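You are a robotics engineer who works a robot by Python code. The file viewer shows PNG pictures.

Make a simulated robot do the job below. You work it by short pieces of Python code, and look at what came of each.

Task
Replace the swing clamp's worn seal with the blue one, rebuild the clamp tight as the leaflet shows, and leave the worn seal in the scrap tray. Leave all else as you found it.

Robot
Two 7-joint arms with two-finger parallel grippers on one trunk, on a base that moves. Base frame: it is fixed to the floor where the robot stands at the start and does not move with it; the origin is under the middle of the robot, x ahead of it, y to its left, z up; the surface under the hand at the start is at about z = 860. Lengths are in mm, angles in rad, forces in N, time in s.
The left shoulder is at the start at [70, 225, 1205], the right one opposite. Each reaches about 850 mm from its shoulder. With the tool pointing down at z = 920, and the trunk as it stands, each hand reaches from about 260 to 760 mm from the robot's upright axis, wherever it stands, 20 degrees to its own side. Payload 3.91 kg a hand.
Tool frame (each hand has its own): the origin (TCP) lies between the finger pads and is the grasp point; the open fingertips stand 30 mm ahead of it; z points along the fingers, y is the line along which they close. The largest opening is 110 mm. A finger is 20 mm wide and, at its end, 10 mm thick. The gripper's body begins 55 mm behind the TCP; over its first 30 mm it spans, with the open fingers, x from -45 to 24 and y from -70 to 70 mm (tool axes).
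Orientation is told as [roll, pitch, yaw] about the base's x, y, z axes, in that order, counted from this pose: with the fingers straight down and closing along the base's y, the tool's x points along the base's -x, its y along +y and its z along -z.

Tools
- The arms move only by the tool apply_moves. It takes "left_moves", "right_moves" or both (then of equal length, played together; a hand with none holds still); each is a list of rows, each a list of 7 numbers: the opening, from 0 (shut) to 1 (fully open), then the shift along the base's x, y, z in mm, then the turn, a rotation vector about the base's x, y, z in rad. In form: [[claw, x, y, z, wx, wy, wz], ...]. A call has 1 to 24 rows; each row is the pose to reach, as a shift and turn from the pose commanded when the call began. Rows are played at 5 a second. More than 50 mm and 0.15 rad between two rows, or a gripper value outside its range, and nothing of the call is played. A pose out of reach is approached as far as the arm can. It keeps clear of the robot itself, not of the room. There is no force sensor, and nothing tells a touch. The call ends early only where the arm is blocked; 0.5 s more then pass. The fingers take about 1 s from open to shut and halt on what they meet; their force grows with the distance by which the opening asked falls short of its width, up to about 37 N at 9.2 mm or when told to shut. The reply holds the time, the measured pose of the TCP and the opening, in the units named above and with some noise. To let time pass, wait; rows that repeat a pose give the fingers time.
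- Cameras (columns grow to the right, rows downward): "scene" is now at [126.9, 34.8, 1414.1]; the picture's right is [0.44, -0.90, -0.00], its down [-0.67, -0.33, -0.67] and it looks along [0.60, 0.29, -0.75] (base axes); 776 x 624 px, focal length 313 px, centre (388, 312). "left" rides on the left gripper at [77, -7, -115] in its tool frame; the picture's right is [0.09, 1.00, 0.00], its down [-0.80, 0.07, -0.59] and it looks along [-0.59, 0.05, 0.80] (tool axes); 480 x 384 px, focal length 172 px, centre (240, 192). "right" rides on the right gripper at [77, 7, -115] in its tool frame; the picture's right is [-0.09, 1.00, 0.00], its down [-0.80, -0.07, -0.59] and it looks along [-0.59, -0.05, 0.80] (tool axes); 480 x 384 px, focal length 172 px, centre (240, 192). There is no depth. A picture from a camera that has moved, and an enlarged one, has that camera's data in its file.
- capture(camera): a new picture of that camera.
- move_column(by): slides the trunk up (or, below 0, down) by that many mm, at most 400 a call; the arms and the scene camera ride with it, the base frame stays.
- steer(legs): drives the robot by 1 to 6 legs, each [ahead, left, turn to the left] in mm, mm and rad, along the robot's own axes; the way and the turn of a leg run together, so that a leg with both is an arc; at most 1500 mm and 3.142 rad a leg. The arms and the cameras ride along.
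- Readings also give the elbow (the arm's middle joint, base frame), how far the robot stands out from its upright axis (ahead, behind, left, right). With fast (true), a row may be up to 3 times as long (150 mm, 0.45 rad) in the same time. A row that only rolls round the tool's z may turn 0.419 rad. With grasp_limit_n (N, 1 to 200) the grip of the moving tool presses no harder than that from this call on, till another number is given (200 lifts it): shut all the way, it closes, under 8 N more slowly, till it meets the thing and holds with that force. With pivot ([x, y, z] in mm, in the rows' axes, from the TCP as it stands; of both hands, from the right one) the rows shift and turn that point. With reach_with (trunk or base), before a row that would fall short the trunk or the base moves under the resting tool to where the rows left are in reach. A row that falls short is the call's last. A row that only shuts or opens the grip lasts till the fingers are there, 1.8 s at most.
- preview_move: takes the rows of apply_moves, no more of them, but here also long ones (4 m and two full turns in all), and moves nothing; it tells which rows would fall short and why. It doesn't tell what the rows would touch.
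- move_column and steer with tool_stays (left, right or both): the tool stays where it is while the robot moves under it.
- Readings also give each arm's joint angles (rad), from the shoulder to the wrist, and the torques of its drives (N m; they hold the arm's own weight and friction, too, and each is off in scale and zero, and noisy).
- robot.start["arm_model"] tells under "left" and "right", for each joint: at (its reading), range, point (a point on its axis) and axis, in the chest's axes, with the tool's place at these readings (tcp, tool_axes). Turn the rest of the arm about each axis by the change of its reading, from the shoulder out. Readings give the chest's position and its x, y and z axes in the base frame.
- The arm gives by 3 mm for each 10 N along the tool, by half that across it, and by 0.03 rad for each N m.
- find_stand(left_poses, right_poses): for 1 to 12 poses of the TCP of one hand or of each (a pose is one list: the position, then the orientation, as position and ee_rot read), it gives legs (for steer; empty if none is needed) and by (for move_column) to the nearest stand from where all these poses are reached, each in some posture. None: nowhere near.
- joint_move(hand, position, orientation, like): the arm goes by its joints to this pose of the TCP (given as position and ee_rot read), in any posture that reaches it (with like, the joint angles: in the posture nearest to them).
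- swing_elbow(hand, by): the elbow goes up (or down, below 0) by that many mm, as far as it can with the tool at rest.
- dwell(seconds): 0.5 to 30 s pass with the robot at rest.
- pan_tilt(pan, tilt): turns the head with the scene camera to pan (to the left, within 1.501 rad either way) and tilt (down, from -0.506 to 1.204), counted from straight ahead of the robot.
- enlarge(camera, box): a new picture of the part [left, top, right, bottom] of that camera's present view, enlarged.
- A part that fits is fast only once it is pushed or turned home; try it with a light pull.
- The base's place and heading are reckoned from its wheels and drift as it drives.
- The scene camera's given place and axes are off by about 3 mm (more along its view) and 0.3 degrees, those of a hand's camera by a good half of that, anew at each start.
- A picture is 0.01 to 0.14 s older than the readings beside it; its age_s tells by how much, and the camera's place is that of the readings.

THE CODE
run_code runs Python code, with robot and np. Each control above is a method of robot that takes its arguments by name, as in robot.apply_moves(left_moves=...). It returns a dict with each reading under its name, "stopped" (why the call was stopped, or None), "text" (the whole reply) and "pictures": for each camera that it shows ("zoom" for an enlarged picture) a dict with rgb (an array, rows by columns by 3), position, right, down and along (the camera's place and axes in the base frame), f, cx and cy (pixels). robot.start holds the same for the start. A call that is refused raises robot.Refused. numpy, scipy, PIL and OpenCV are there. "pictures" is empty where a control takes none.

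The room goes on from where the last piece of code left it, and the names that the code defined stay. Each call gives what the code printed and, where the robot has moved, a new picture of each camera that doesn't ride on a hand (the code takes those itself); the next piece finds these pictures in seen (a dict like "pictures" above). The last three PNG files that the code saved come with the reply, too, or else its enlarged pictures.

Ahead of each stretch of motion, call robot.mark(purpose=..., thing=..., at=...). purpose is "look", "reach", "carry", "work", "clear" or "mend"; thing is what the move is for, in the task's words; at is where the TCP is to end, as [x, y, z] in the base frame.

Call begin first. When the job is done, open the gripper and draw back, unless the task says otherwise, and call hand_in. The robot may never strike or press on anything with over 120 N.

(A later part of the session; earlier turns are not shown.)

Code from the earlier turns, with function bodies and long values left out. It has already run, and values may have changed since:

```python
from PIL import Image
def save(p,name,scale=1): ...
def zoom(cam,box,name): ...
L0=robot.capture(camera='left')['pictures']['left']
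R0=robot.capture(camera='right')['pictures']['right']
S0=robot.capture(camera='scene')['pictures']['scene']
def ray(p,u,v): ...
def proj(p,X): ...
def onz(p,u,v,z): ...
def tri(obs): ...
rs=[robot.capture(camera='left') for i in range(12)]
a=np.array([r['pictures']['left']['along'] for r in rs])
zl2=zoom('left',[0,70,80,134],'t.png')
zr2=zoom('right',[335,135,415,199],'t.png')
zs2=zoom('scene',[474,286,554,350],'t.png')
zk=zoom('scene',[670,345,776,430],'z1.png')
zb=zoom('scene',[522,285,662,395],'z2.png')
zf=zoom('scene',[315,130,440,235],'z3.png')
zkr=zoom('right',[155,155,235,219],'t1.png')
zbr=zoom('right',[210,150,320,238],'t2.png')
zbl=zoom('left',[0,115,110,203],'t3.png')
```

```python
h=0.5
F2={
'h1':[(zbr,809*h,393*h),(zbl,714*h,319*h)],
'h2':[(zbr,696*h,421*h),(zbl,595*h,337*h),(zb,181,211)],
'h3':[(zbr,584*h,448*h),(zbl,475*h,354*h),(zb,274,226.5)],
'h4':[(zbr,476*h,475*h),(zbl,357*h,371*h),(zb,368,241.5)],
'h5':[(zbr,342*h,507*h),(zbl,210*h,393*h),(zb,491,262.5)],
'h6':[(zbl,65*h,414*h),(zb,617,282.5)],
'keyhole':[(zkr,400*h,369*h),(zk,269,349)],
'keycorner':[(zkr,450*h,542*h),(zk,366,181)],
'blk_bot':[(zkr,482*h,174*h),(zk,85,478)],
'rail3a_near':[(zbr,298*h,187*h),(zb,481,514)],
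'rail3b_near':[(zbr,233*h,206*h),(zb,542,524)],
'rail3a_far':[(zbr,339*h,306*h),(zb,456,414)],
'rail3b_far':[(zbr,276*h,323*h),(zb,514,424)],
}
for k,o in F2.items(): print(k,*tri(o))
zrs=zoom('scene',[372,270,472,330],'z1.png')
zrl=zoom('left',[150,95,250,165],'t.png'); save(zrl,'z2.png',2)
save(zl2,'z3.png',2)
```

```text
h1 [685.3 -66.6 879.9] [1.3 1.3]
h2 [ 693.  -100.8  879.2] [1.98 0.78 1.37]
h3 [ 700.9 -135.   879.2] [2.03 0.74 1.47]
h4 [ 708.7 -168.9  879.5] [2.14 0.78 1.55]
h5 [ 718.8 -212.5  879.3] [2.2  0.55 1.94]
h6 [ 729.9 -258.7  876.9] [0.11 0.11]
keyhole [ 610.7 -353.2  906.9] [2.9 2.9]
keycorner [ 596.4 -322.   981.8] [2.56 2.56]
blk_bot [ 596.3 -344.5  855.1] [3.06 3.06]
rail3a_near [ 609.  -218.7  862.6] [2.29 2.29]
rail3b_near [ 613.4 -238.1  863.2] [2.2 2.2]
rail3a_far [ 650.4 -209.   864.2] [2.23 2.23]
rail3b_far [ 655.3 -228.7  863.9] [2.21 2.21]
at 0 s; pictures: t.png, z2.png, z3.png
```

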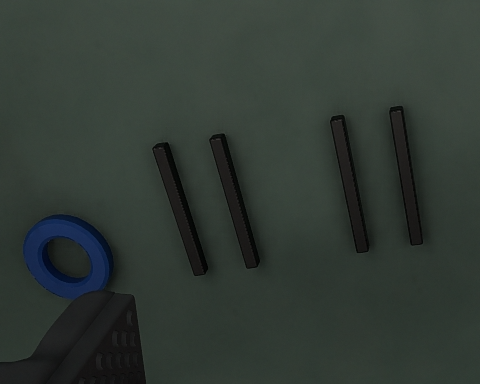

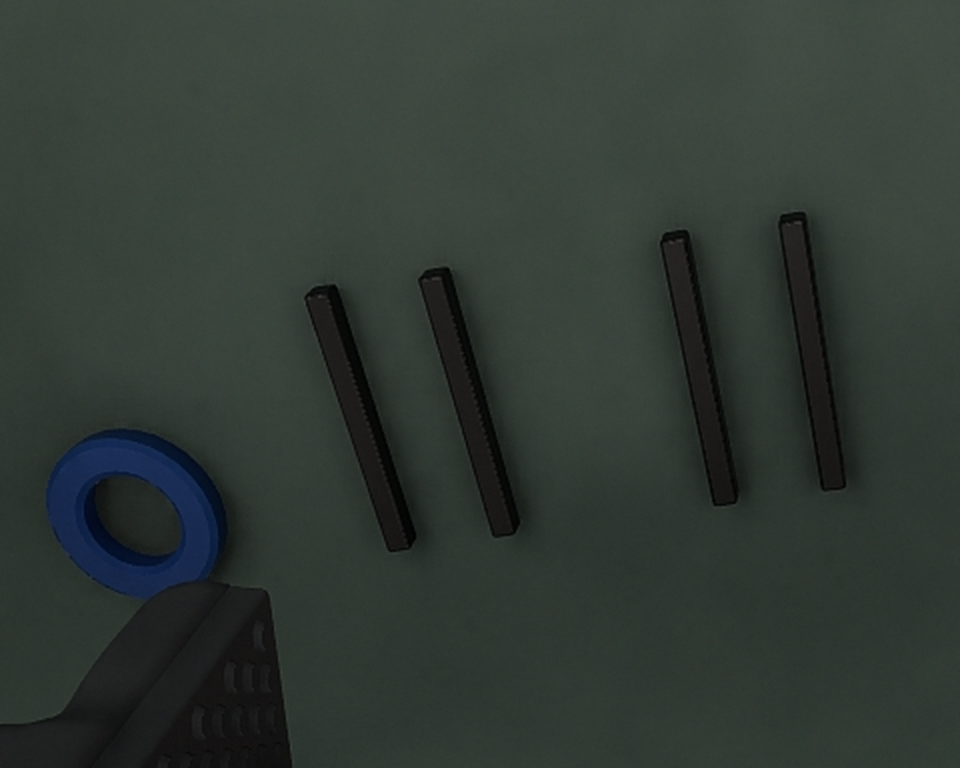

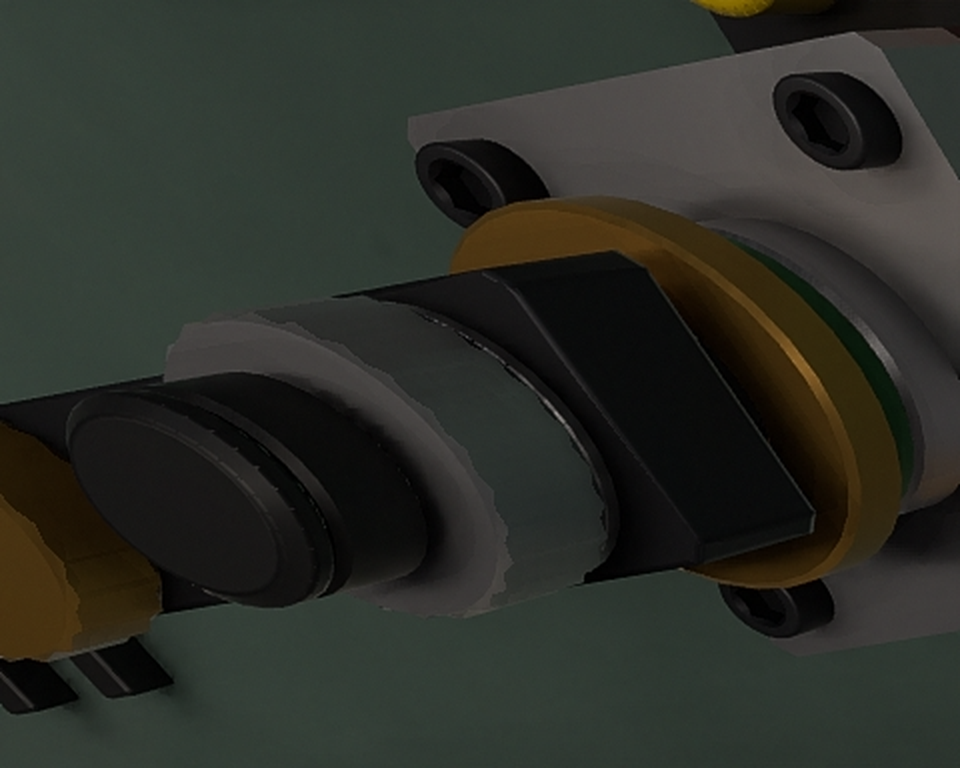

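```python
from scipy.spatial.transform import Rotation as Rot
import cv2, pickle
RT0=np.diag([-1.,1,-1])
def Rm(rpy): return Rot.from_euler('xyz',rpy).as_matrix()
TH=0.227
U=np.array([np.cos(TH),np.sin(TH),0]); V=np.array([-np.sin(TH),np.cos(TH),0]); Z=np.array([0,0,1.])
st=robot.start
cmd={h:dict(p=np.array(st[h+'_position'],float),r=np.array([0.,0,0]),w=110.) for h in('left','right')}
LOG=[]; last=st
def W(p=None,yaw=None,w=None,v=45,b=0,r=None,om=0.14,hold=0):
    return dict(p=None if p is None else np.array(p,float),yaw=yaw,w=w,v=v,b=b,r=r,om=om,hold=hold)
def plan(hand,wps,acc=0.45):
    c=cmd[hand]; S=[np.r_[c['p'],c['r'],c['w']]]
    for q in wps:
        s=S[-1].copy()
        if q['p'] is not None: s[:3]=q['p']
        if q['r'] is not None: s[3:6]=q['r']
        if q['yaw'] is not None: s[5]=q['yaw']
        if q['w'] is not None: s[6]=q['w']
        S.append(s)
    pts=[S[0]];vs=[wps[0]['v']];oms=[wps[0]['om']];stop=[True]
    cur=S[0]
    for i,q in enumerate(wps):
        a,b=S[i],S[i+1]; L=np.linalg.norm(b[:3]-a[:3])
        if q['b']>0 and i+1<len(wps):
            n=S[i+2]; L2=np.linalg.norm(n[:3]-b[:3])
            f1=min(q['b']/max(L,1e-6),0.5 if i>0 and wps[i-1]['b']>0 else 0.9); f2=min(q['b']/max(L2,1e-6),0.5 if wps[i+1]['b']>0 else 0.9)
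            e=b+(a-b)*f1; x=b+(n-b)*f2
            for t in np.linspace(0,1,101)[1:]: pts.append(cur+(e-cur)*t);vs.append(q['v']);oms.append(q['om']);stop.append(False)
            for t in np.linspace(0,1,61)[1:]: pts.append((1-t)**2*e+2*t*(1-t)*b+t*t*x);vs.append(q['v']*(1-t)+wps[i+1]['v']*t);oms.append(min(q['om'],wps[i+1]['om']));stop.append(False)
            cur=x
        else:
            for t in np.linspace(0,1,151)[1:]: pts.append(cur+(b-cur)*t);vs.append(q['v']);oms.append(q['om']);stop.append(False)
            cur=b
    pts=np.array(pts);vs=np.array(vs,float);oms=np.array(oms,float)
    d=np.diff(pts,axis=0); dl=np.linalg.norm(d[:,:3],axis=1); da=np.linalg.norm(d[:,3:6],axis=1)
    ds=np.maximum.reduce([dl/45,da/np.maximum(oms[1:],0.14),np.abs(d[:,6])/25,np.full(len(d),1e-9)])
    dt=np.maximum.reduce([dl/vs[1:],da/oms[1:],ds])
    vm=np.r_[0,ds/dt]; vm[-1]=0
    for i in range(1,len(vm)): vm[i]=min(vm[i],np.sqrt(vm[i-1]**2+2*acc*ds[i-1]))
    for i in range(len(vm)-2,-1,-1): vm[i]=min(vm[i],np.sqrt(vm[i+1]**2+2*acc*ds[i]))
    T=np.r_[0,np.cumsum(2*ds/np.maximum(vm[1:]+vm[:-1],1e-6))]
    n=max(1,int(np.ceil(T[-1]-1e-6)))
    ts=np.arange(1,n+1)*T[-1]/n
    return np.stack([np.interp(ts,T,pts[:,k]) for k in range(7)],1)
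def torows(hand,P):
    c=cmd[hand]; R=Rm(c['r']); rows=[]
    for s in P:
        if np.allclose(s[3:5],0) and np.allclose(c['r'][:2],0): rv=np.array([0,0,s[5]-c['r'][2]])
        else: rv=Rot.from_matrix(Rm(s[3:6])@R.T).as_rotvec()
        rows.append([float(np.clip(s[6]/110,0,1))]+(s[:3]-c['p']).tolist()+rv.tolist())
    return rows
def show(r,hands=('left','right')):
    for h in hands:
        print(h,'t',r['t'],'p',r[h+'_position'],'d',(np.array(r[h+'_position'])-cmd[h]['p']).round(1),'rot',r[h+'_ee_rot'],'w',r[h+'_gripper_width'],'\n   q',r[h+'_joint angles'],'tq',r[h+'_joint torques'])
    if r['stopped']: print('STOPPED',r['stopped'])
def play(Ps,quiet=False,**kw):
    global last
    n=max(len(P) for P in Ps.values())
    Ps={h:np.vstack([P]+[P[-1:]]*(n-len(P))) for h,P in Ps.items()}
    for i in range(0,n,24):
        a={h+'_moves':torows(h,P[i:i+24]) for h,P in Ps.items()}
        r=robot.apply_moves(**a,**kw); last=r
        for h,P in Ps.items():
            s=P[i:i+24][-1]; cmd[h]=dict(p=s[:3].copy(),r=s[3:6].copy(),w=s[6])
        LOG.append(({h:dict(cmd[h]) for h in cmd},{k:v for k,v in r.items() if k!='pictures'}))
        if r['stopped']:
            print(r['text']); show(r,Ps.keys()); raise RuntimeError('stopped')
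    if not quiet: show(r,Ps.keys())
    return r
def go(hand,*wps,quiet=False,**kw): return play({hand:plan(hand,wps)},quiet=quiet,**kw)
def both(lw,rw,**kw): return play({'left':plan('left',lw),'right':plan('right',rw)},**kw)
def grip(hand,w,n=1,**kw):
    c=cmd[hand]; return play({hand:np.array([np.r_[c['p'],c['r'],w]]*n)},**kw)
def prev(hand,*wps):
    P=plan(hand,wps); idx=np.unique(np.linspace(0,len(P)-1,min(24,len(P))).round().astype(int))
    r=robot.preview_move(**{hand+'_moves':torows(hand,P[idx])}); print(len(P),'rows:',r['text']); return r
AX=np.array([562.5,17.0,0])
r=prev('left',W([562.5,17,1078],yaw=0,w=44)); print(r.keys())
r=prev('right',W([562.5,17,1078],yaw=0,w=44),W([562.5,17,1028]),W(yaw=5.2,om=0.4))
print(plan('left',[W([562.5,17,1078],yaw=0,w=44)]))
```

```text
9 rows: every row is in reach
dict_keys(['stopped', 'text', 'every row is in reach', 'pictures'])
23 rows: right hand would fall short: row 3, 4, 5, 6, 7, 8, 9, 10, 11, 12, 13, 14, 15, 16, 17, 18, 19, 20, 21, 22, 23 (row 3: joint 2, 5 at its end (1 is at the shoulder); short by 42.0 mm and 0.0 rad; another posture of the arm reaches the last pose; with reach_with the robot looks for a place from which the rows are in reach)
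[[ 571.21  278.54 1132.32    0.      0.      0.    107.91]
 [ 570.36  252.94 1127.      0.      0.      0.    101.65]
 [ 569.04  213.38 1118.79    0.      0.      0.     91.99]
 [ 567.68  172.49 1110.3     0.      0.      0.     82.  ]
 [ 566.32  131.61 1101.8     0.      0.      0.     72.  ]
 [ 564.96   90.72 1093.31    0.      0.      0.     62.01]
 [ 563.64   51.16 1085.1     0.      0.      0.     52.35]
 [ 562.79   25.56 1079.78    0.      0.      0.     46.09]
 [ 562.5    17.   1078.      0.      0.      0.     44.  ]]
at 0 s; pictures: scene
```

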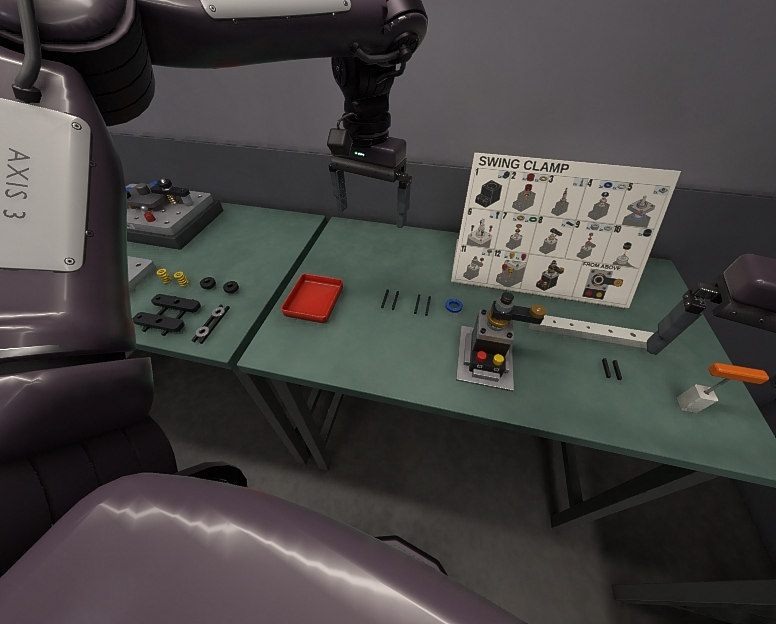

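```python
AM=robot.start['arm_model']
def fk(hand,q,full=False):
    m=AM[hand]; R=np.eye(3); t=np.zeros(3); axs=[];pts=[]
    for i in range(7):
        a=np.array(m['axis'][i]); a=a/np.linalg.norm(a); p=np.array(m['point'][i])
        axs.append(R@a); pts.append(R@p+t)
        Ri=Rot.from_rotvec(a*(q[i]-m['at'][i])).as_matrix()
        t=R@(p-Ri@p)+t; R=R@Ri
    P=R@np.array(m['tcp'])+t; T=R@np.array(m['tool_axes']).T
    if full: return P,T,np.array(axs),np.array(pts)
    return P,T
CH=np.array(st['chest position']); CA=np.array(st['chest axes']).T
def ik(hand,p,yaw,q0,dz=0,dxy=(0,0),iters=150,center=0.15,usej7=False):
    lo,hi=np.array(AM[hand]['range']).T; lo=lo.copy();hi=hi.copy()
    if not usej7: lo[6]=-20;hi[6]=20
    pt=CA.T@(np.array(p)-CH-np.array([dxy[0],dxy[1],dz])); Rt=CA.T@Rm([0,0,yaw])@RT0
    q=np.array(q0,float)
    for it in range(iters):
        P,T,ax,pts=fk(hand,q,True)
        e=np.r_[(pt-P)/300,Rot.from_matrix(Rt@T.T).as_rotvec()]
        J=np.vstack([np.cross(ax,P-pts).T/300,ax.T])
        Jp=J.T@np.linalg.inv(J@J.T+1e-4*np.eye(6))
        g=(np.exp(-(q-lo)/0.25)-np.exp(-(hi-q)/0.25))
        dq=Jp@e+(np.eye(7)-Jp@J)@(g*center*(it<iters-10))
        dq*=min(1,0.3/max(np.abs(dq).max(),1e-9))
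        q=np.clip(q+dq,lo,hi)
    P,T,ax,pts=fk(hand,q,True)
    err=np.linalg.norm(pt-P)+300*np.linalg.norm(Rot.from_matrix(Rt@T.T).as_rotvec())
    return q,err,np.minimum(q-lo,hi-q)[:6].min(),CA@pts[3]+CH+[0,0,dz]
RP={'clampHi':(562,17,1130),'clampLo':(562,17,970),'key':(610,-353,1000),'keyHi':(610,-353,1090),'h1':(685,-66,915),'h4':(708,-169,915),'h6':(730,-259,930),'nut':(530,-150,895)}
LP={'clampHi':(562,17,1100),'clampLo':(562,17,960),'seal':(653,118,892),'tray':(530,442,920),'rail':(611,267,897),'cap':(520,160,895)}
for dz in (0,100,200):
  print('dz',dz)
  for hand,PP in(('right',RP),('left',LP)):
    for k,p in PP.items():
        q,e,m,el=ik(hand,p,0,st[hand+'_joint angles'],dz=dz)
        print('  ',hand,k,q,round(e,1),round(m,2),el.round(0))
```

```text
dz 0
   right clampHi [-0.99  2.57  1.2   1.25 -1.45  0.66  2.71] 365.4 0.0 [ 292. -373. 1343.]
   right clampLo [-1.15  2.57  1.16  1.37 -1.24  0.4   2.84] 356.8 0.0 [ 312. -373. 1303.]
   right key [-1.07  2.57  0.62  1.07 -1.16  0.71  2.08] 53.8 0.0 [ 304. -379. 1315.]
   right keyHi [-0.94  2.57  0.56  0.98 -1.32  0.86  1.94] 108.3 0.0 [ 287. -379. 1344.]
   right h1 [-1.15  2.57  0.79  1.01 -0.94  0.63  2.66] 450.1 0.0 [ 313. -376. 1297.]
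   right h4 [-1.15  2.57  0.55  0.91 -0.77  0.79  2.6 ] 400.3 0.0 [ 312. -379. 1294.]
   right h6 [-1.15  2.57  0.26  0.8  -0.45  0.99  2.71] 381.1 0.0 [ 310. -384. 1290.]
   right nut [-1.15  2.57  0.9   1.56 -1.04  0.32  2.68] 119.8 0.0 [ 313. -375. 1299.]
   left clampHi [ 2.28 -0.07 -2.31  1.17 -1.14  0.94  2.74] 0.0 0.26 [ 306.  190. 1388.]
   left clampLo [ 1.95  0.01 -2.19  1.2  -1.13  0.57  2.77] 0.0 0.34 [ 353.  212. 1306.]
   left seal [ 1.66 -0.05 -2.36  0.59 -1.14  0.7   2.33] 0.0 0.21 [ 369.  196. 1218.]
   left tray [ 1.9   0.96 -2.19  1.27 -1.29  0.28  1.86] 0.0 0.18 [ 250.  461. 1253.]
   left rail [ 1.76  0.46 -2.19  1.05 -1.19  0.41  2.18] 0.0 0.28 [ 343.  345. 1246.]
   left cap [ 1.86  0.49 -2.15  1.57 -1.13  0.25  2.63] 0.0 0.34 [ 335.  352. 1270.]
dz 100
   right clampHi [-1.15  2.57  1.24  1.32 -1.38  0.44  2.78] 347.9 0.0 [ 312. -372. 1405.]
   right clampLo [-1.15  2.57  1.    1.41 -1.01  0.32  2.92] 408.7 0.0 [ 313. -374. 1401.]
   right key [-1.15  2.57  0.51  1.1  -0.86  0.66  2.26] 77.9 0.0 [ 312. -380. 1393.]
   right keyHi [-1.08  2.57  0.62  1.08 -1.14  0.7   2.09] 51.4 0.0 [ 305. -379. 1411.]
   right h1 [-1.15  2.57  0.7   1.04 -0.74  0.54  2.76] 511.5 0.0 [ 313. -377. 1396.]
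   right h4 [-1.15  2.57  0.5   0.92 -0.58  0.69  2.7 ] 465.4 0.0 [ 312. -380. 1393.]
   right h6 [-1.15  2.57  0.28  0.78 -0.34  0.86  2.76] 445.0 0.0 [ 311. -384. 1390.]
   right nut [-1.15  2.57  0.71  1.51 -0.78  0.25  2.75] 240.5 0.0 [ 313. -377. 1396.]
   left clampHi [ 2.05 -0.   -2.21  1.21 -1.13  0.67  2.78] 0.0 0.34 [ 342.  209. 1432.]
   left clampLo [ 1.69  0.   -2.13  1.07 -1.12  0.36  2.69] 0.0 0.34 [ 369.  209. 1328.]
   left seal [ 1.41 -0.16 -2.57  0.34 -0.89  0.83  2.47] 26.4 0.0 [ 358.  166. 1240.]
   left tray [ 1.57  0.93 -2.04  1.14 -1.14  0.19  1.83] 0.0 0.32 [ 265.  454. 1296.]
   left rail [ 1.5   0.41 -2.08  0.84 -1.11  0.29  2.1 ] 0.0 0.36 [ 351.  328. 1274.]
   left cap [ 1.56  0.47 -2.06  1.4  -1.08  0.07  2.52] 0.0 0.38 [ 346.  345. 1292.]
dz 200
   right clampHi [-1.15  2.57  1.09  1.39 -1.14  0.37  2.87] 372.3 0.0 [ 313. -373. 1502.]
   right clampLo [-1.15  2.57  0.87  1.41 -0.81  0.22  2.97] 497.8 0.0 [ 313. -376. 1498.]
   right key [-1.15  2.57  0.35  1.08 -0.51  0.63  2.47] 217.1 0.0 [ 311. -383. 1491.]
   right keyHi [-1.15  2.57  0.49  1.1  -0.82  0.66  2.29] 88.7 0.0 [ 312. -380. 1493.]
   right h1 [-1.15  2.57  0.63  1.05 -0.57  0.44  2.83] 607.4 0.0 [ 312. -378. 1495.]
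   right h4 [-1.15  2.57  0.47  0.92 -0.43  0.57  2.77] 569.6 0.0 [ 312. -381. 1492.]
   right h6 [-1.15  2.57  0.3   0.78 -0.26  0.73  2.77] 551.8 0.0 [ 311. -383. 1491.]
   right nut [-1.15  2.57  0.59  1.46 -0.56  0.18  2.8 ] 390.3 0.0 [ 312. -379. 1494.]
   left clampHi [ 1.8   0.01 -2.15  1.14 -1.12  0.44  2.73] 0.0 0.34 [ 365.  212. 1461.]
   left clampLo [ 1.39 -0.07 -2.05  0.77 -1.11  0.19  2.5 ] 0.0 0.33 [ 362.  187. 1343.]
   left seal [ 1.25 -0.18 -2.57  0.19 -0.16  1.04  3.13] 318.0 0.0 [ 343.  160. 1295.]
   left tray [ 1.27  0.79 -1.91  0.87 -1.    0.18  1.74] 0.0 0.46 [ 283.  424. 1332.]
   left rail [ 1.25  0.18 -2.25  0.42 -0.91  0.48  2.09] 0.0 0.31 [ 349.  263. 1299.]
   left cap [ 1.26  0.39 -1.92  1.11 -1.02 -0.06  2.33] 0.0 0.44 [ 339.  322. 1310.]
at 0 s; pictures: none, as the robot has not moved
```

```python
rng=np.random.default_rng(0)
lo,hi=np.array(AM['right']['range']).T
sols=[]
for i in range(60):
    q0=rng.uniform(lo,hi)
    q,e,m,el=ik('right',(562,17,1040),0,q0,iters=200)
    q[6]=(q[6]+np.pi)%(2*np.pi)-np.pi
    if e<1 and not any(np.abs(q-s[0]).max()<0.15 for s in sols): sols.append((q,m,el))
for s in sols: print(s[0],round(s[1],2),s[2].round(0))
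for s in sols:
    print('--',s[0])
    for k,p in RP.items():
        q,e,m,el=ik('right',p,0,s[0]); print('  ',k,q,round(e,1),round(m,2),el.round(0))
print('leaflet top corners', tri([(S0,474,153),(L0,0,322)]) )
```

```text
[ 2.13 -0.12 -2.25  1.12 -1.12  0.82  2.8 ] 0.28 [ 327. -173. 1351.]
-- [ 2.13 -0.12 -2.25  1.12 -1.12  0.82  2.8 ]
   clampHi [ 2.33 -0.2  -2.39  1.05 -1.09  1.11  2.78] 0.0 0.18 [ 291. -151. 1394.]
   clampLo [ 1.96 -0.1  -2.2   1.11 -1.13  0.64  2.8 ] 0.0 0.31 [ 349. -180. 1307.]
   key [ 1.99  0.54 -2.33  0.99 -1.32  0.59  1.96] 0.0 0.15 [ 317. -366. 1300.]
   keyHi [ 2.15  0.42 -2.49  0.89 -1.43  0.81  1.84] 0.0 0.03 [ 312. -336. 1344.]
   h1 [ 1.66 -0.27 -2.57  0.39 -0.7   1.18  2.77] 190.3 0.0 [ 357. -134. 1214.]
   h4 [ 1.65 -0.11 -2.57  0.35 -0.64  1.23  2.65] 225.6 0.0 [ 367. -180. 1210.]
   h6 [ 1.55  0.05 -2.57  0.08 -0.03  1.45  3.04] 310.1 0.0 [ 370. -230. 1182.]
   nut [ 1.85  0.44 -2.15  1.51 -1.13  0.27  2.63] 0.0 0.34 [ 341. -339. 1270.]
leaflet top corners (array([ 641.1,  137.8, 1212.3]), array([3.29, 3.29]))
at 0 s; pictures: none, as the robot has not moved
```

```python
qR=np.array([2.0,0.1,-2.2,1.2,-1.13,0.6,2.7]); qL=qR.copy()
RP={'clampHi':(562,17,1110),'scrFL':(580,46,1100),'clampLo':(562,17,965),'key':(610,-353,995),'keyHi':(610,-353,1070),'h1':(685,-66,910),'h4':(708,-169,910),'h6':(730,-259,915),'nut':(530,-150,895)}
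LP={'clampHi':(562,17,1090),'clampLo':(562,17,960),'seal':(653,118,892),'tray':(540,430,910),'rail':(628,186,897),'cap':(540,160,895)}
for dx,dy,dz in [(60,0,0),(90,0,0),(120,0,0),(90,0,-50),(90,20,0),(120,20,30),(120,0,50)]:
    out=[]
    for hand,PP in(('right',RP),('left',LP)):
        for k,p in PP.items():
            q,e,m,el=ik(hand,p,0,qR,dz=dz,dxy=(dx,dy),iters=80)
            out.append(f"{k}:{m:.2f}/{q[3]:.1f}/{q[6]:.1f}"+('!' if e>1 else ''))
    print(dx,dy,dz,' '.join(out))
print(robot.find_stand(right_poses=[list(map(float,p))+[0,0,0.3] for p in RP.values()],left_poses=[list(map(float,p))+[0,0,-0.2] for p in LP.values()])['text'])
zb0=zoom('right',[150,0,400,200],'t.png'); save(zb0,'z1.png',2)
```

```text
60 0 0 clampHi:0.37/1.4/3.0 scrFL:0.25/1.2/2.9 clampLo:0.39/1.4/3.0 key:0.15/1.4/2.1 keyHi:0.07/1.3/2.0 h1:0.30/0.8/2.5 h4:0.28/0.7/2.3 h6:0.10/0.5/2.1 nut:0.34/1.8/2.8 clampHi:0.37/1.5/2.9 clampLo:0.38/1.5/3.0 seal:0.32/1.1/2.5 tray:0.16/1.5/1.9 rail:0.32/1.3/2.5 cap:0.34/1.7/2.7
90 0 0 clampHi:0.39/1.5/3.1 scrFL:0.32/1.4/3.0 clampLo:0.40/1.6/3.1 key:0.13/1.5/2.1 keyHi:0.06/1.5/2.1 h1:0.32/1.0/2.6 h4:0.29/1.0/2.4 h6:0.25/0.8/2.1 nut:0.34/1.9/2.8 clampHi:0.38/1.6/3.0 clampLo:0.40/1.7/3.0 seal:0.34/1.3/2.6 tray:0.12/1.6/2.0 rail:0.32/1.5/2.5 cap:0.33/1.9/2.8
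120 0 0 clampHi:0.41/1.7/3.1 scrFL:0.37/1.5/3.1 clampLo:0.42/1.7/3.2 key:0.10/1.7/2.2 keyHi:0.03/1.6/2.1 h1:0.34/1.2/2.7 h4:0.31/1.2/2.5 h6:0.27/1.1/2.2 nut:0.33/2.0/2.9 clampHi:0.39/1.8/3.1 clampLo:0.41/1.8/3.1 seal:0.35/1.5/2.7 tray:0.07/1.8/2.0 rail:0.32/1.6/2.6 cap:0.33/2.0/2.8
90 0 -50 clampHi:0.38/1.5/3.0 scrFL:0.28/1.3/3.0 clampLo:0.41/1.6/3.1 key:0.08/1.5/2.1 keyHi:0.01/1.4/2.0 h1:0.31/1.1/2.6 h4:0.27/1.1/2.4 h6:0.21/0.9/2.1 nut:0.32/2.0/2.9 clampHi:0.36/1.6/3.0 clampLo:0.40/1.7/3.1 seal:0.32/1.4/2.6 tray:0.03/1.7/2.0 rail:0.30/1.5/2.6 cap:0.31/1.9/2.8
90 20 0 clampHi:0.38/1.6/3.0 scrFL:0.38/1.4/3.0 clampLo:0.40/1.6/3.1 key:0.11/1.5/2.1 keyHi:0.04/1.5/2.0 h1:0.32/1.1/2.6 h4:0.29/1.0/2.3 h6:0.25/0.8/2.1 nut:0.32/1.9/2.8 clampHi:0.39/1.6/3.1 clampLo:0.40/1.6/3.1 seal:0.34/1.3/2.6 tray:0.13/1.7/2.0 rail:0.33/1.5/2.6 cap:0.35/1.9/2.8
120 20 30 clampHi:0.40/1.7/3.1 scrFL:0.41/1.6/3.1 clampLo:0.41/1.7/3.1 key:0.12/1.6/2.1 keyHi:0.04/1.6/2.1 h1:0.35/1.2/2.6 h4:0.32/1.2/2.4 h6:0.29/1.0/2.2 nut:0.33/2.0/2.8 clampHi:0.41/1.7/3.2 clampLo:0.41/1.7/3.1 seal:0.36/1.4/2.7 tray:0.15/1.8/2.0 rail:0.35/1.6/2.6 cap:0.35/1.9/2.9
120 0 50 clampHi:0.42/1.7/3.2 scrFL:0.38/1.6/3.2 clampLo:0.41/1.7/3.1 key:0.16/1.7/2.2 keyHi:0.08/1.7/2.2 h1:0.35/1.2/2.6 h4:0.33/1.2/2.4 h6:0.31/1.0/2.2 nut:0.35/1.9/2.8 clampHi:0.41/1.8/3.1 clampLo:0.41/1.7/3.1 seal:0.37/1.4/2.6 tray:0.19/1.7/1.9 rail:0.35/1.6/2.6 cap:0.35/1.9/2.8
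legs: [[150.0, 0.0, 0.0]]
by: 0.0
at 0 s; pictures: scene, t.png, z1.png
```

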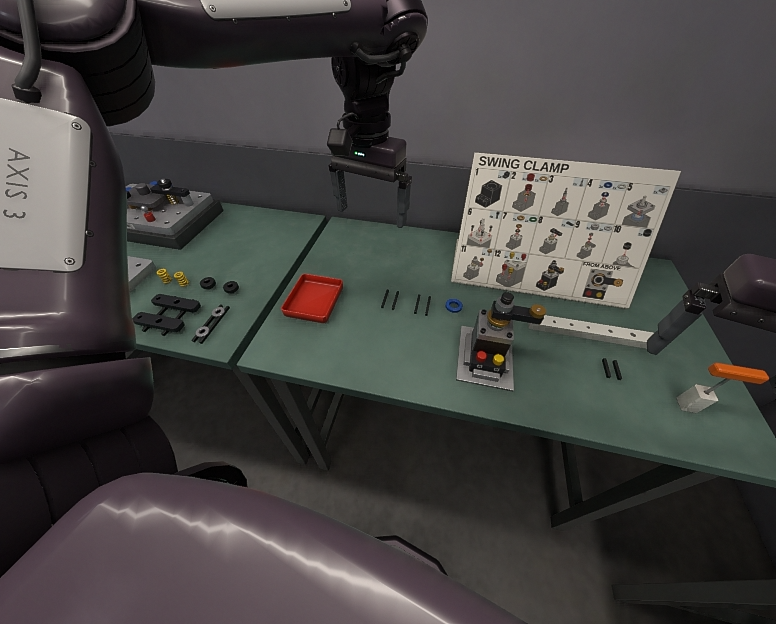

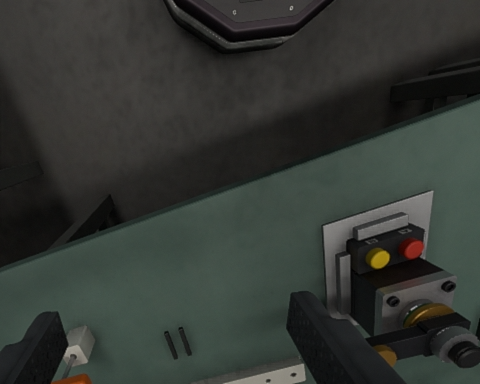

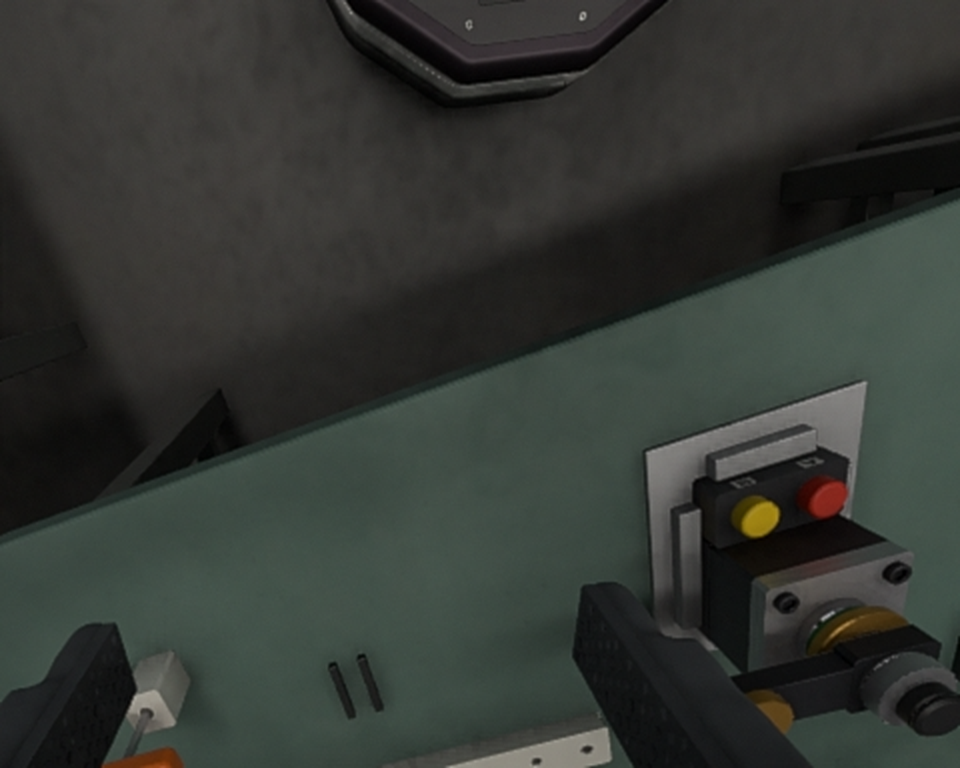

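```python
qt,e,m,el=ik('right',(470,-205,1125),0.25,qR); print(qt,e,m,el)
q0=np.array(st['right_joint angles'])
for t in np.linspace(0,1,11):
    P,T,ax,pts=fk('right',q0+(qt-q0)*t,True); print((CA@P+CH).round(0),T[:,2],(CA@pts[3]+CH).round(0))
robot.mark(purpose='reach',thing='swing clamp (arm posture and stand for the job)',at=[565,-215,1125])
r=robot.joint_move(hand='right',position=[470,-205,1125],orientation=[0,0,0.25],like=qt.tolist())
print(r['text'])
```

```text
[ 2.55  0.57 -2.32  1.79 -1.3   0.74  2.33] 3.017104320001461e-13 0.16478385130470086 [ 225.3  -375.56 1413.24]
[ 465. -215. 1131.] [ 0.01 -0.   -1.  ] [ 215. -380. 1418.]
[ 458. -328. 1170.] [ 0.13  0.07 -0.99] [ 138. -431. 1413.]
[ 431. -402. 1171.] [ 0.23  0.21 -0.95] [  77. -473. 1374.]
[ 415. -426. 1140.] [ 0.29  0.39 -0.88] [  47. -504. 1314.]
[ 421. -400. 1104.] [ 0.29  0.57 -0.77] [  53. -521. 1253.]
[ 439. -338. 1082.] [ 0.2   0.71 -0.68] [  92. -525. 1208.]
[ 454. -260. 1078.] [ 0.06  0.76 -0.64] [ 148. -515. 1194.]
[ 456. -191. 1082.] [-0.08  0.71 -0.7 ] [ 206. -493. 1216.]
[ 453. -152. 1086.] [-0.15  0.55 -0.82] [ 245. -461. 1268.]
[ 456. -156. 1094.] [-0.12  0.3  -0.95] [ 253. -421. 1340.]
[ 470. -205. 1125.] [ 0.  0. -1.] [ 225. -376. 1413.]
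t: 7.2
left_position: [571.7, 286.9, 1134.0]
left_ee_rot: [-0.003, 0.0, -0.001]
left_gripper_width: 110.0
left_joint angles: [2.353, 0.469, -2.393, 1.225, -1.463, 0.766, 2.079]
left_joint torques: [17.17, -2.74, 5.14, -6.05, 0.05, 0.0, -0.01]
left_elbow: [275.4, 348.7, 1389.4]
right_position: [469.5, -204.1, 1123.6]
right_ee_rot: [0.0, 0.003, 0.25]
right_gripper_width: 109.9
right_joint angles: [2.56, 0.59, -2.306, 1.813, -1.311, 0.73, 2.339]
right_joint torques: [13.43, -2.8, 6.35, -4.2, -0.2, -0.2, -0.2]
right_elbow: [223.1, -378.1, 1411.6]
trunk travel left (down, up): [-700.0, 240.0]
robot x, y, heading: [-2.1, -0.3, 0.001]
stands out: [621.0, 265.0, 428.0, 459.0]
chest position: [5.4, 0.2, 1204.6]
chest axes: [[1.0, 0.0, -0.0043], [0.0, 1.0, -0.0001], [0.0043, 0.0001, 1.0]]
head pan, tilt: [0.454, 0.838]
at 7 s; pictures: scene
```

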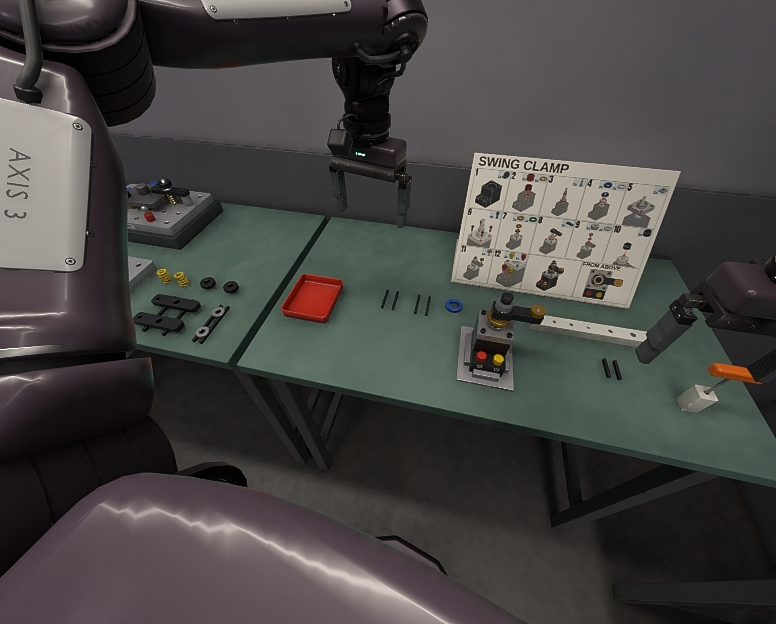

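```python
def camoff(r,hand,p):
    R=Rm(r[hand+'_ee_rot'])@RT0
    return (R.T@(p['position']-np.array(r[hand+'_position']))).round(2), np.array([R.T@p[k] for k in('right','down','along')]).round(4).tolist()
L1=robot.capture(camera='left')['pictures']['left']; R1=robot.capture(camera='right')['pictures']['right']
print(camoff(st,'left',L0),camoff(r,'left',L1),camoff(st,'right',R0),camoff(r,'right',R1),sep='\n')
r=robot.steer(legs=[[95,-10,0]]); last=r
print(r['text'])
L2=robot.capture(camera='left')['pictures']['left']; R2=robot.capture(camera='right')['pictures']['right']
print(camoff(r,'left',L2),camoff(r,'right',R2),sep='\n')
save(L2,'l.png',2); save(R2,'r.png',2)
```

```text
(array([  77.38,   -7.82, -113.75]), [[0.0884, 0.9961, -0.0013], [-0.8003, 0.0702, -0.5955], [-0.593, 0.0536, 0.8033]])
(array([  77.49,   -7.82, -113.68]), [[0.0882, 0.9961, -0.0012], [-0.8003, 0.0701, -0.5955], [-0.593, 0.0534, 0.8033]])
(array([  75.09,    5.99, -114.79]), [[-0.0887, 0.996, 0.0009], [-0.8014, -0.0708, -0.5939], [-0.5914, -0.0533, 0.8045]])
(array([  76.91,    6.13, -116.37]), [[-0.0882, 0.9961, 0.0001], [-0.8008, -0.0709, -0.5946], [-0.5923, -0.0525, 0.804]])
t: 9.1
left_position: [666.1, 275.4, 1133.3]
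left_ee_rot: [-0.003, 0.0, -0.001]
left_gripper_width: 110.0
left_joint angles: [2.353, 0.469, -2.391, 1.229, -1.463, 0.764, 2.08]
left_joint torques: [16.88, -2.66, 5.48, -5.75, -0.04, -0.11, 0.05]
left_elbow: [370.1, 339.0, 1385.3]
right_position: [564.4, -216.3, 1124.6]
right_ee_rot: [-0.002, 0.003, 0.248]
right_gripper_width: 109.9
right_joint angles: [2.562, 0.592, -2.306, 1.815, -1.311, 0.73, 2.34]
right_joint torques: [13.65, -3.05, 6.55, -4.17, -0.21, -0.23, -0.2]
right_elbow: [317.5, -391.5, 1414.3]
trunk travel left (down, up): [-700.0, 240.0]
robot x, y, heading: [96.2, -11.6, -0.001]
stands out: [621.0, 265.0, 429.0, 459.0]
chest position: [101.0, -10.3, 1205.2]
chest axes: [[1.0, -0.0007, -0.0047], [0.0007, 1.0, -0.0001], [0.0047, 0.0001, 1.0]]
head pan, tilt: [0.454, 0.838]
(array([  76.09,   -6.62, -115.38]), [[0.0873, 0.9962, -0.0014], [-0.8009, 0.0694, -0.5947], [-0.5923, 0.053, 0.8039]])
(array([  76.31,    6.52, -114.98]), [[-0.0889, 0.996, -0.0018], [-0.8006, -0.0725, -0.5949], [-0.5926, -0.0516, 0.8039]])
at 9 s; pictures: scene, l.png, r.png
```

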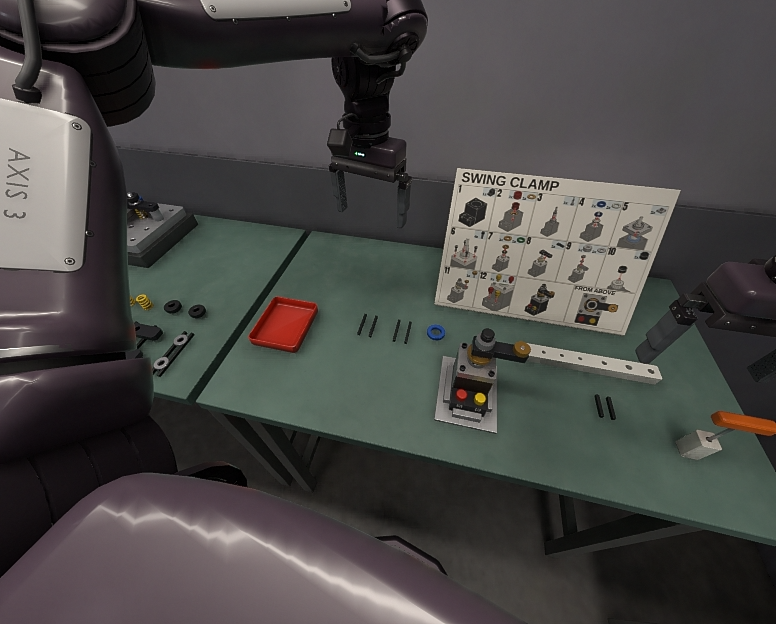

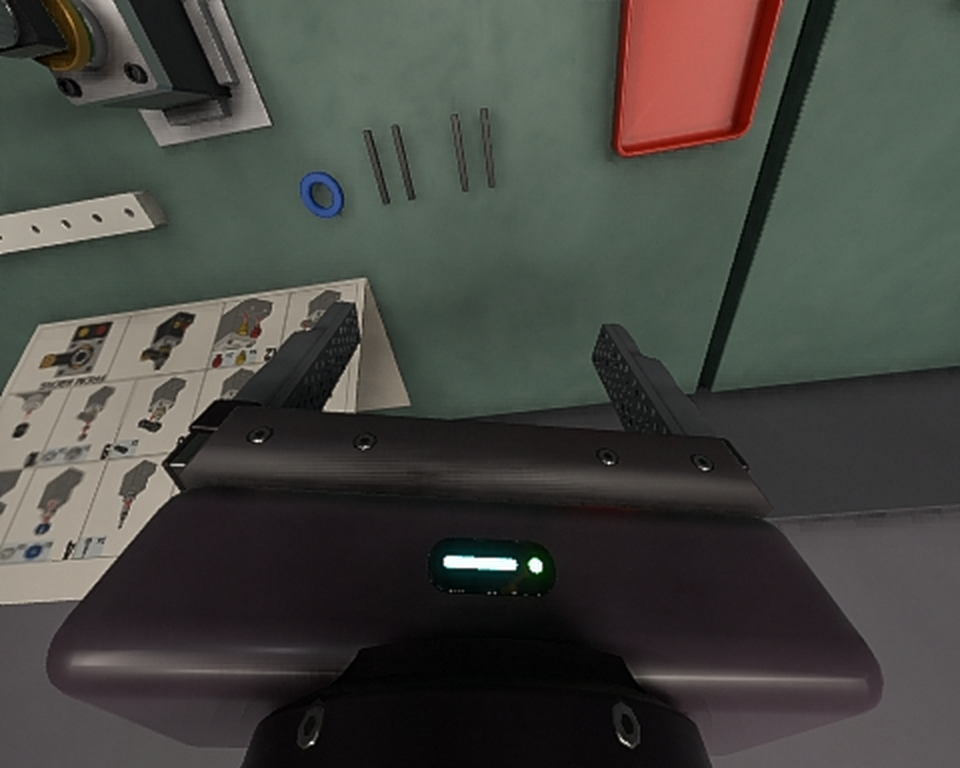

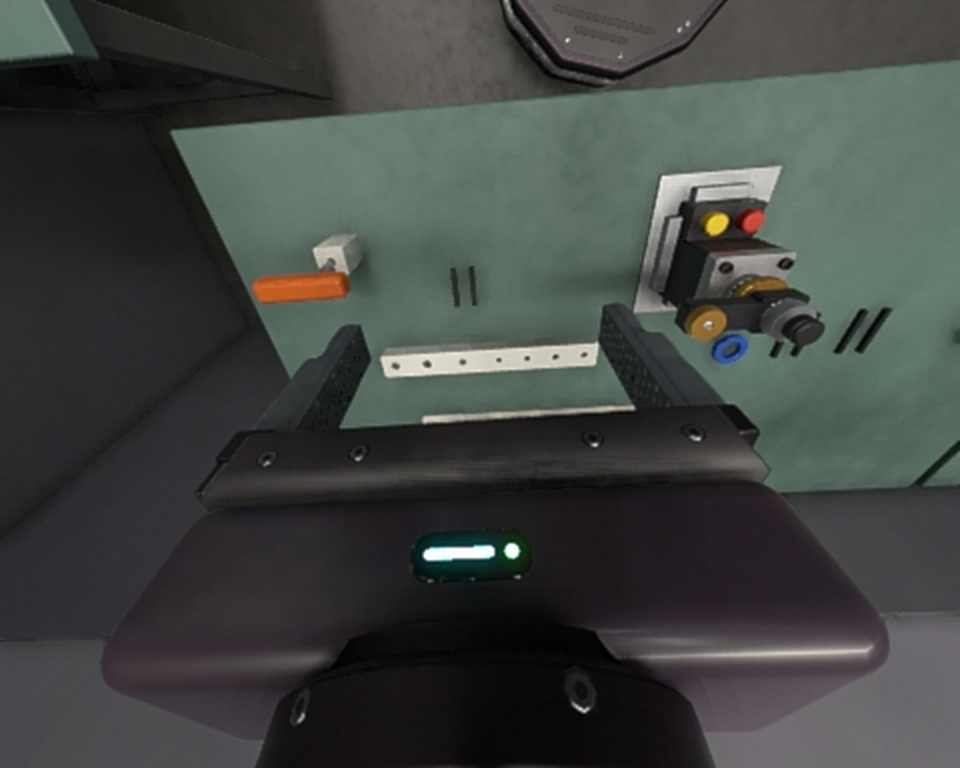

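```python
def mount(hand):
    s=1 if hand=='left' else -1; az=np.radians(5.05); pi=np.radians(36.5)
    e=np.array([np.cos(az),-s*np.sin(az),0])
    along=-np.sin(pi)*e+np.cos(pi)*Z; down=-np.cos(pi)*e-np.sin(pi)*Z; right=np.cross(down,along)
    return 77*e-115*Z, np.array([right,down,along]).T
def toolpose(hand,p):
    t,M=mount(hand); C=np.array([p['right'],p['down'],p['along']]).T
    u,s,vt=np.linalg.svd(C); C=u@vt
    R=C@M.T
    return p['position']-R@t, R
def tp(hand,p):
    P,R=toolpose(hand,p); return P.round(2).tolist(), Rot.from_matrix(R@RT0).as_euler('xyz').round(4).tolist()
print(mount('left'))
for h_,p in(('left',L0),('left',L1),('left',L2),('right',R0),('right',R1),('right',R2)): print(h_,tp(h_,p),p['position'])
S2=robot.capture(camera='scene')['pictures']['scene']; print(S2['position'],S2['along'].tolist(),S0['along'].tolist())
def zat(cam,X,name=None,wd=None,sc=None,gam=1.0):
    p0=robot.capture(camera=cam)['pictures'][cam]; H,Wd=p0['rgb'].shape[:2]
    if wd is None: wd=Wd/6
    hh=wd*H/Wd; u,v=proj(p0,X)
    l=float(np.clip(u-wd/2,0,Wd-wd)); t=float(np.clip(v-hh/2,0,H-hh))
    p=robot.enlarge(camera=cam,box=[round(l),round(t),round(l+wd),round(t+hh)])['pictures']['zoom']; p['cam']=cam
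    if sc is None: sc=1 if cam=='scene' else 2
    return view(p,name,sc,gam)
def view(p,name,sc=1,gam=1.0):
    q=dict(p); im=p['rgb']
    if gam!=1: im=(255*(im/255.)**gam).astype(np.uint8)
    if sc!=1:
        im=cv2.resize(im,None,fx=sc,fy=sc,interpolation=cv2.INTER_CUBIC)
        q['f']=p['f']*sc; q['cx']=p['cx']*sc; q['cy']=p['cy']*sc
    q['rgb']=im
    if name: Image.fromarray(im).save(name)
    return q
a1=zat('scene',(562,10,975),'z1.png',wd=80,sc=1.5,gam=0.7)
a2=zat('right',(562,10,985),'z2.png',gam=0.7)
a3=zat('left',(565,25,965),'z3.png',gam=0.7)
```

```text
(array([  76.7 ,   -6.78, -115.  ]), array([[ 0.09, -0.8 , -0.59],
       [ 1.  ,  0.07,  0.05],
       [ 0.  , -0.59,  0.8 ]]))
left ([570.9, 286.24, 1132.92], [-0.0017, -0.0017, -0.0007]) [ 494.   279.7 1247.8]
left ([570.99, 286.01, 1132.74], [-0.0018, -0.0007, -0.0009]) [ 494.2  279.5 1247.7]
left ([666.68, 275.66, 1133.67], [-0.0017, 0.0003, -0.0017]) [ 590.   269.2 1248.7]
right ([470.96, -215.82, 1129.1], [0.0002, 0.0013, 0.0004]) [ 394.4 -209.1 1244.2]
right ([469.43, -204.8, 1124.95], [-0.0001, 0.0033, 0.2498]) [ 393.8 -217.1 1240.2]
right ([564.82, -216.33, 1124.58], [-0.0003, 0.0028, 0.2471]) [ 489.1 -228.4 1239.8]
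[ 222.9   24.1 1414.5] [0.5975, 0.2929, -0.7464] [0.5976, 0.2934, -0.7462]
at 9 s; pictures: z1.png, z2.png, z3.png
```

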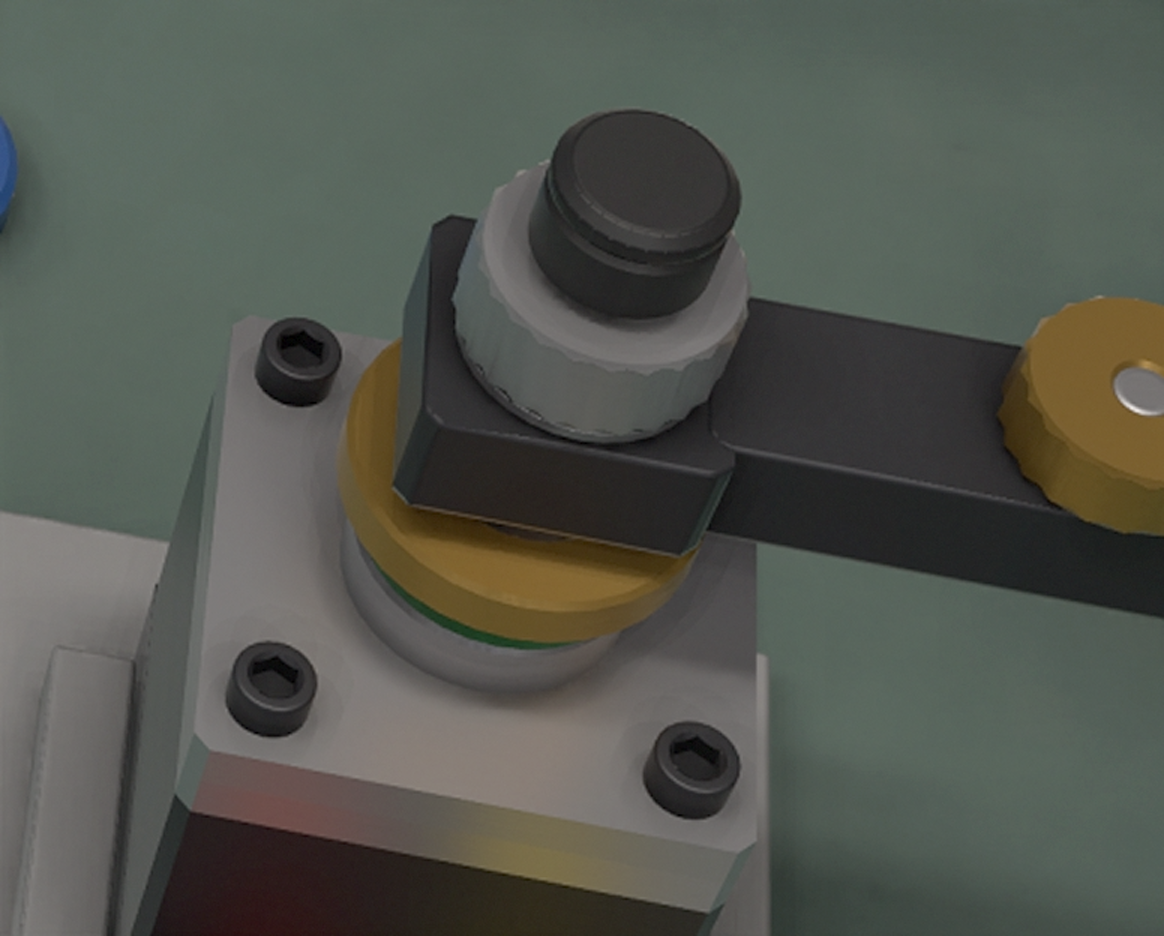

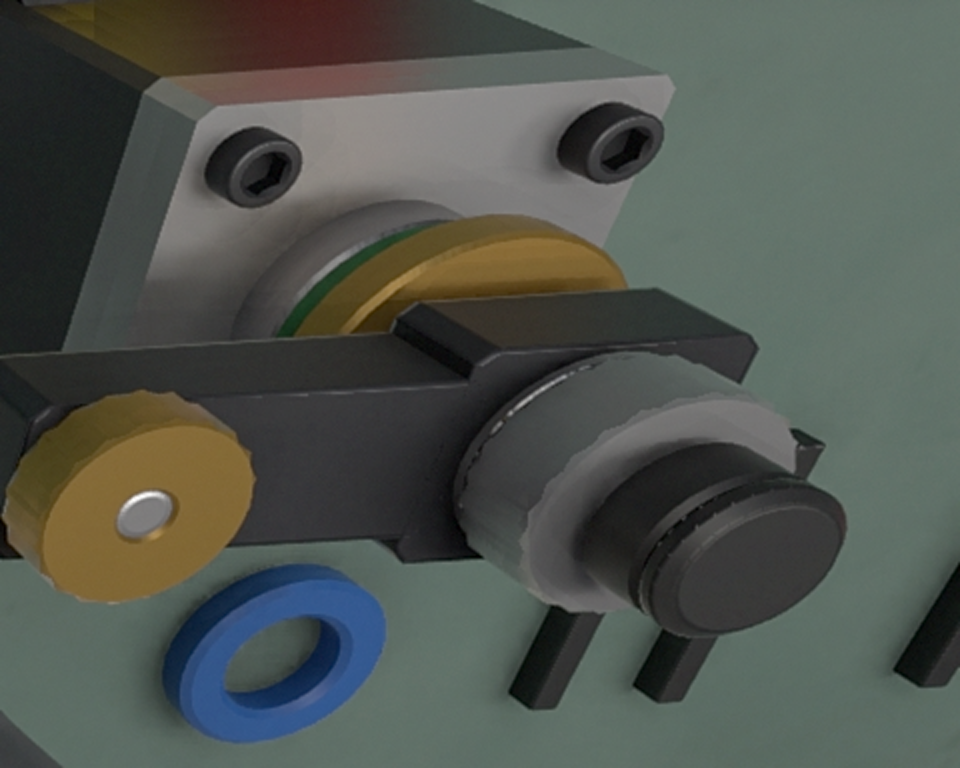

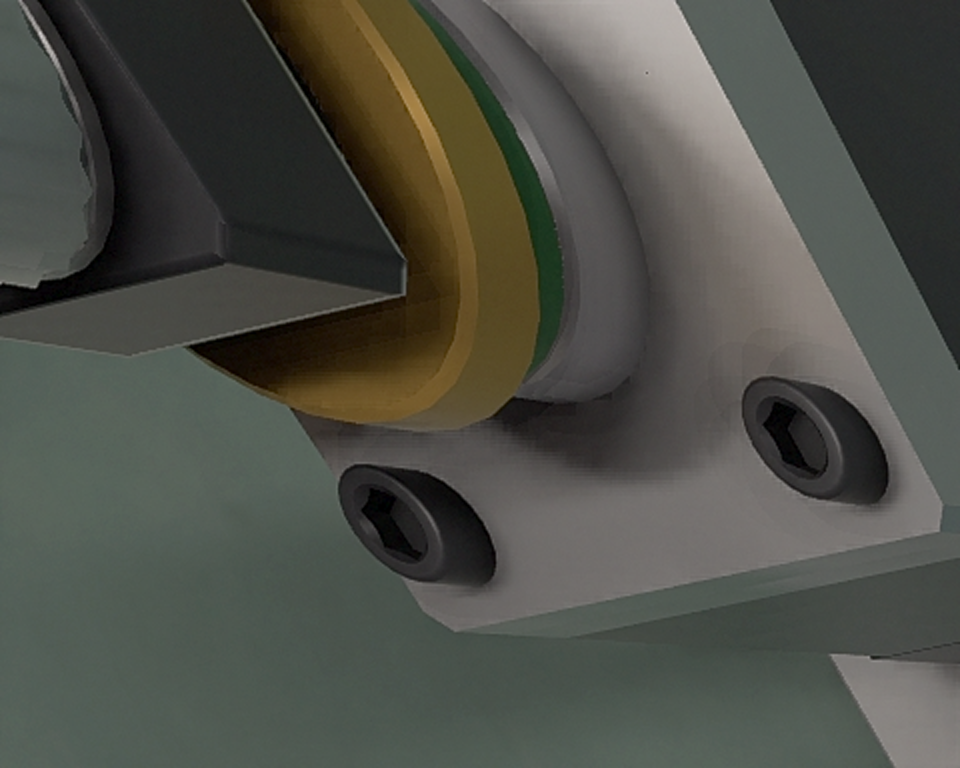

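```python
print(tri([(a1,645,171),(a2,751,559)]), tri([(a1,274,676),(a2,625,145)]), tri([(a1,694,756),(a2,266,171)]), tri([(a1,302,351),(a3,792,436)]))
cmd['left']=dict(p=np.array([666.6,275.6,1133.6]),r=np.array([0,0,-0.001]),w=110.)
cmd['right']=dict(p=np.array([565.0,-216.4,1125.0]),r=np.array([0,0,0.248]),w=110.)
robot.mark(purpose='reach',thing='black cap',at=[562.5,17,1043])
r=go('left',W([562.5,17,1072],yaw=-0.35,w=40))
b0=robot.capture(camera='left')['pictures']['left']; print(tp('left',b0))
b1=zat('left',(562,17,1000),'z1.png',wd=110,gam=0.7)
b2=zat('right',(562,17,1025),'z2.png',gam=0.7)
b3=zat('scene',(562,17,1010),'z3.png',wd=100,sc=1.25,gam=0.7)
```

```text
(array([ 564.5,   16. , 1025.6]), array([0.3, 0.3])) (array([535.2,  35.3, 953.3]), array([0.85, 0.85])) (array([546.1, -11.4, 953.4]), array([0.99, 0.99])) (array([579.7,  45.4, 955.2]), array([0.2, 0.2]))
left t 12.7 p [560.5, 16.1, 1071.7] d [-2.  -0.9 -0.3] rot [0.004, 0.0, -0.346] w 40.3 
   q [2.274, 0.225, -2.018, 1.686, -1.225, 0.642, 2.644] tq [15.24, 2.87, 6.12, -5.26, -0.02, -0.06, 0.0]
([560.48, 14.68, 1071.6], [0.0025, 0.0003, -0.3481])
at 13 s; pictures: scene, z1.png, z2.png, z3.png
```

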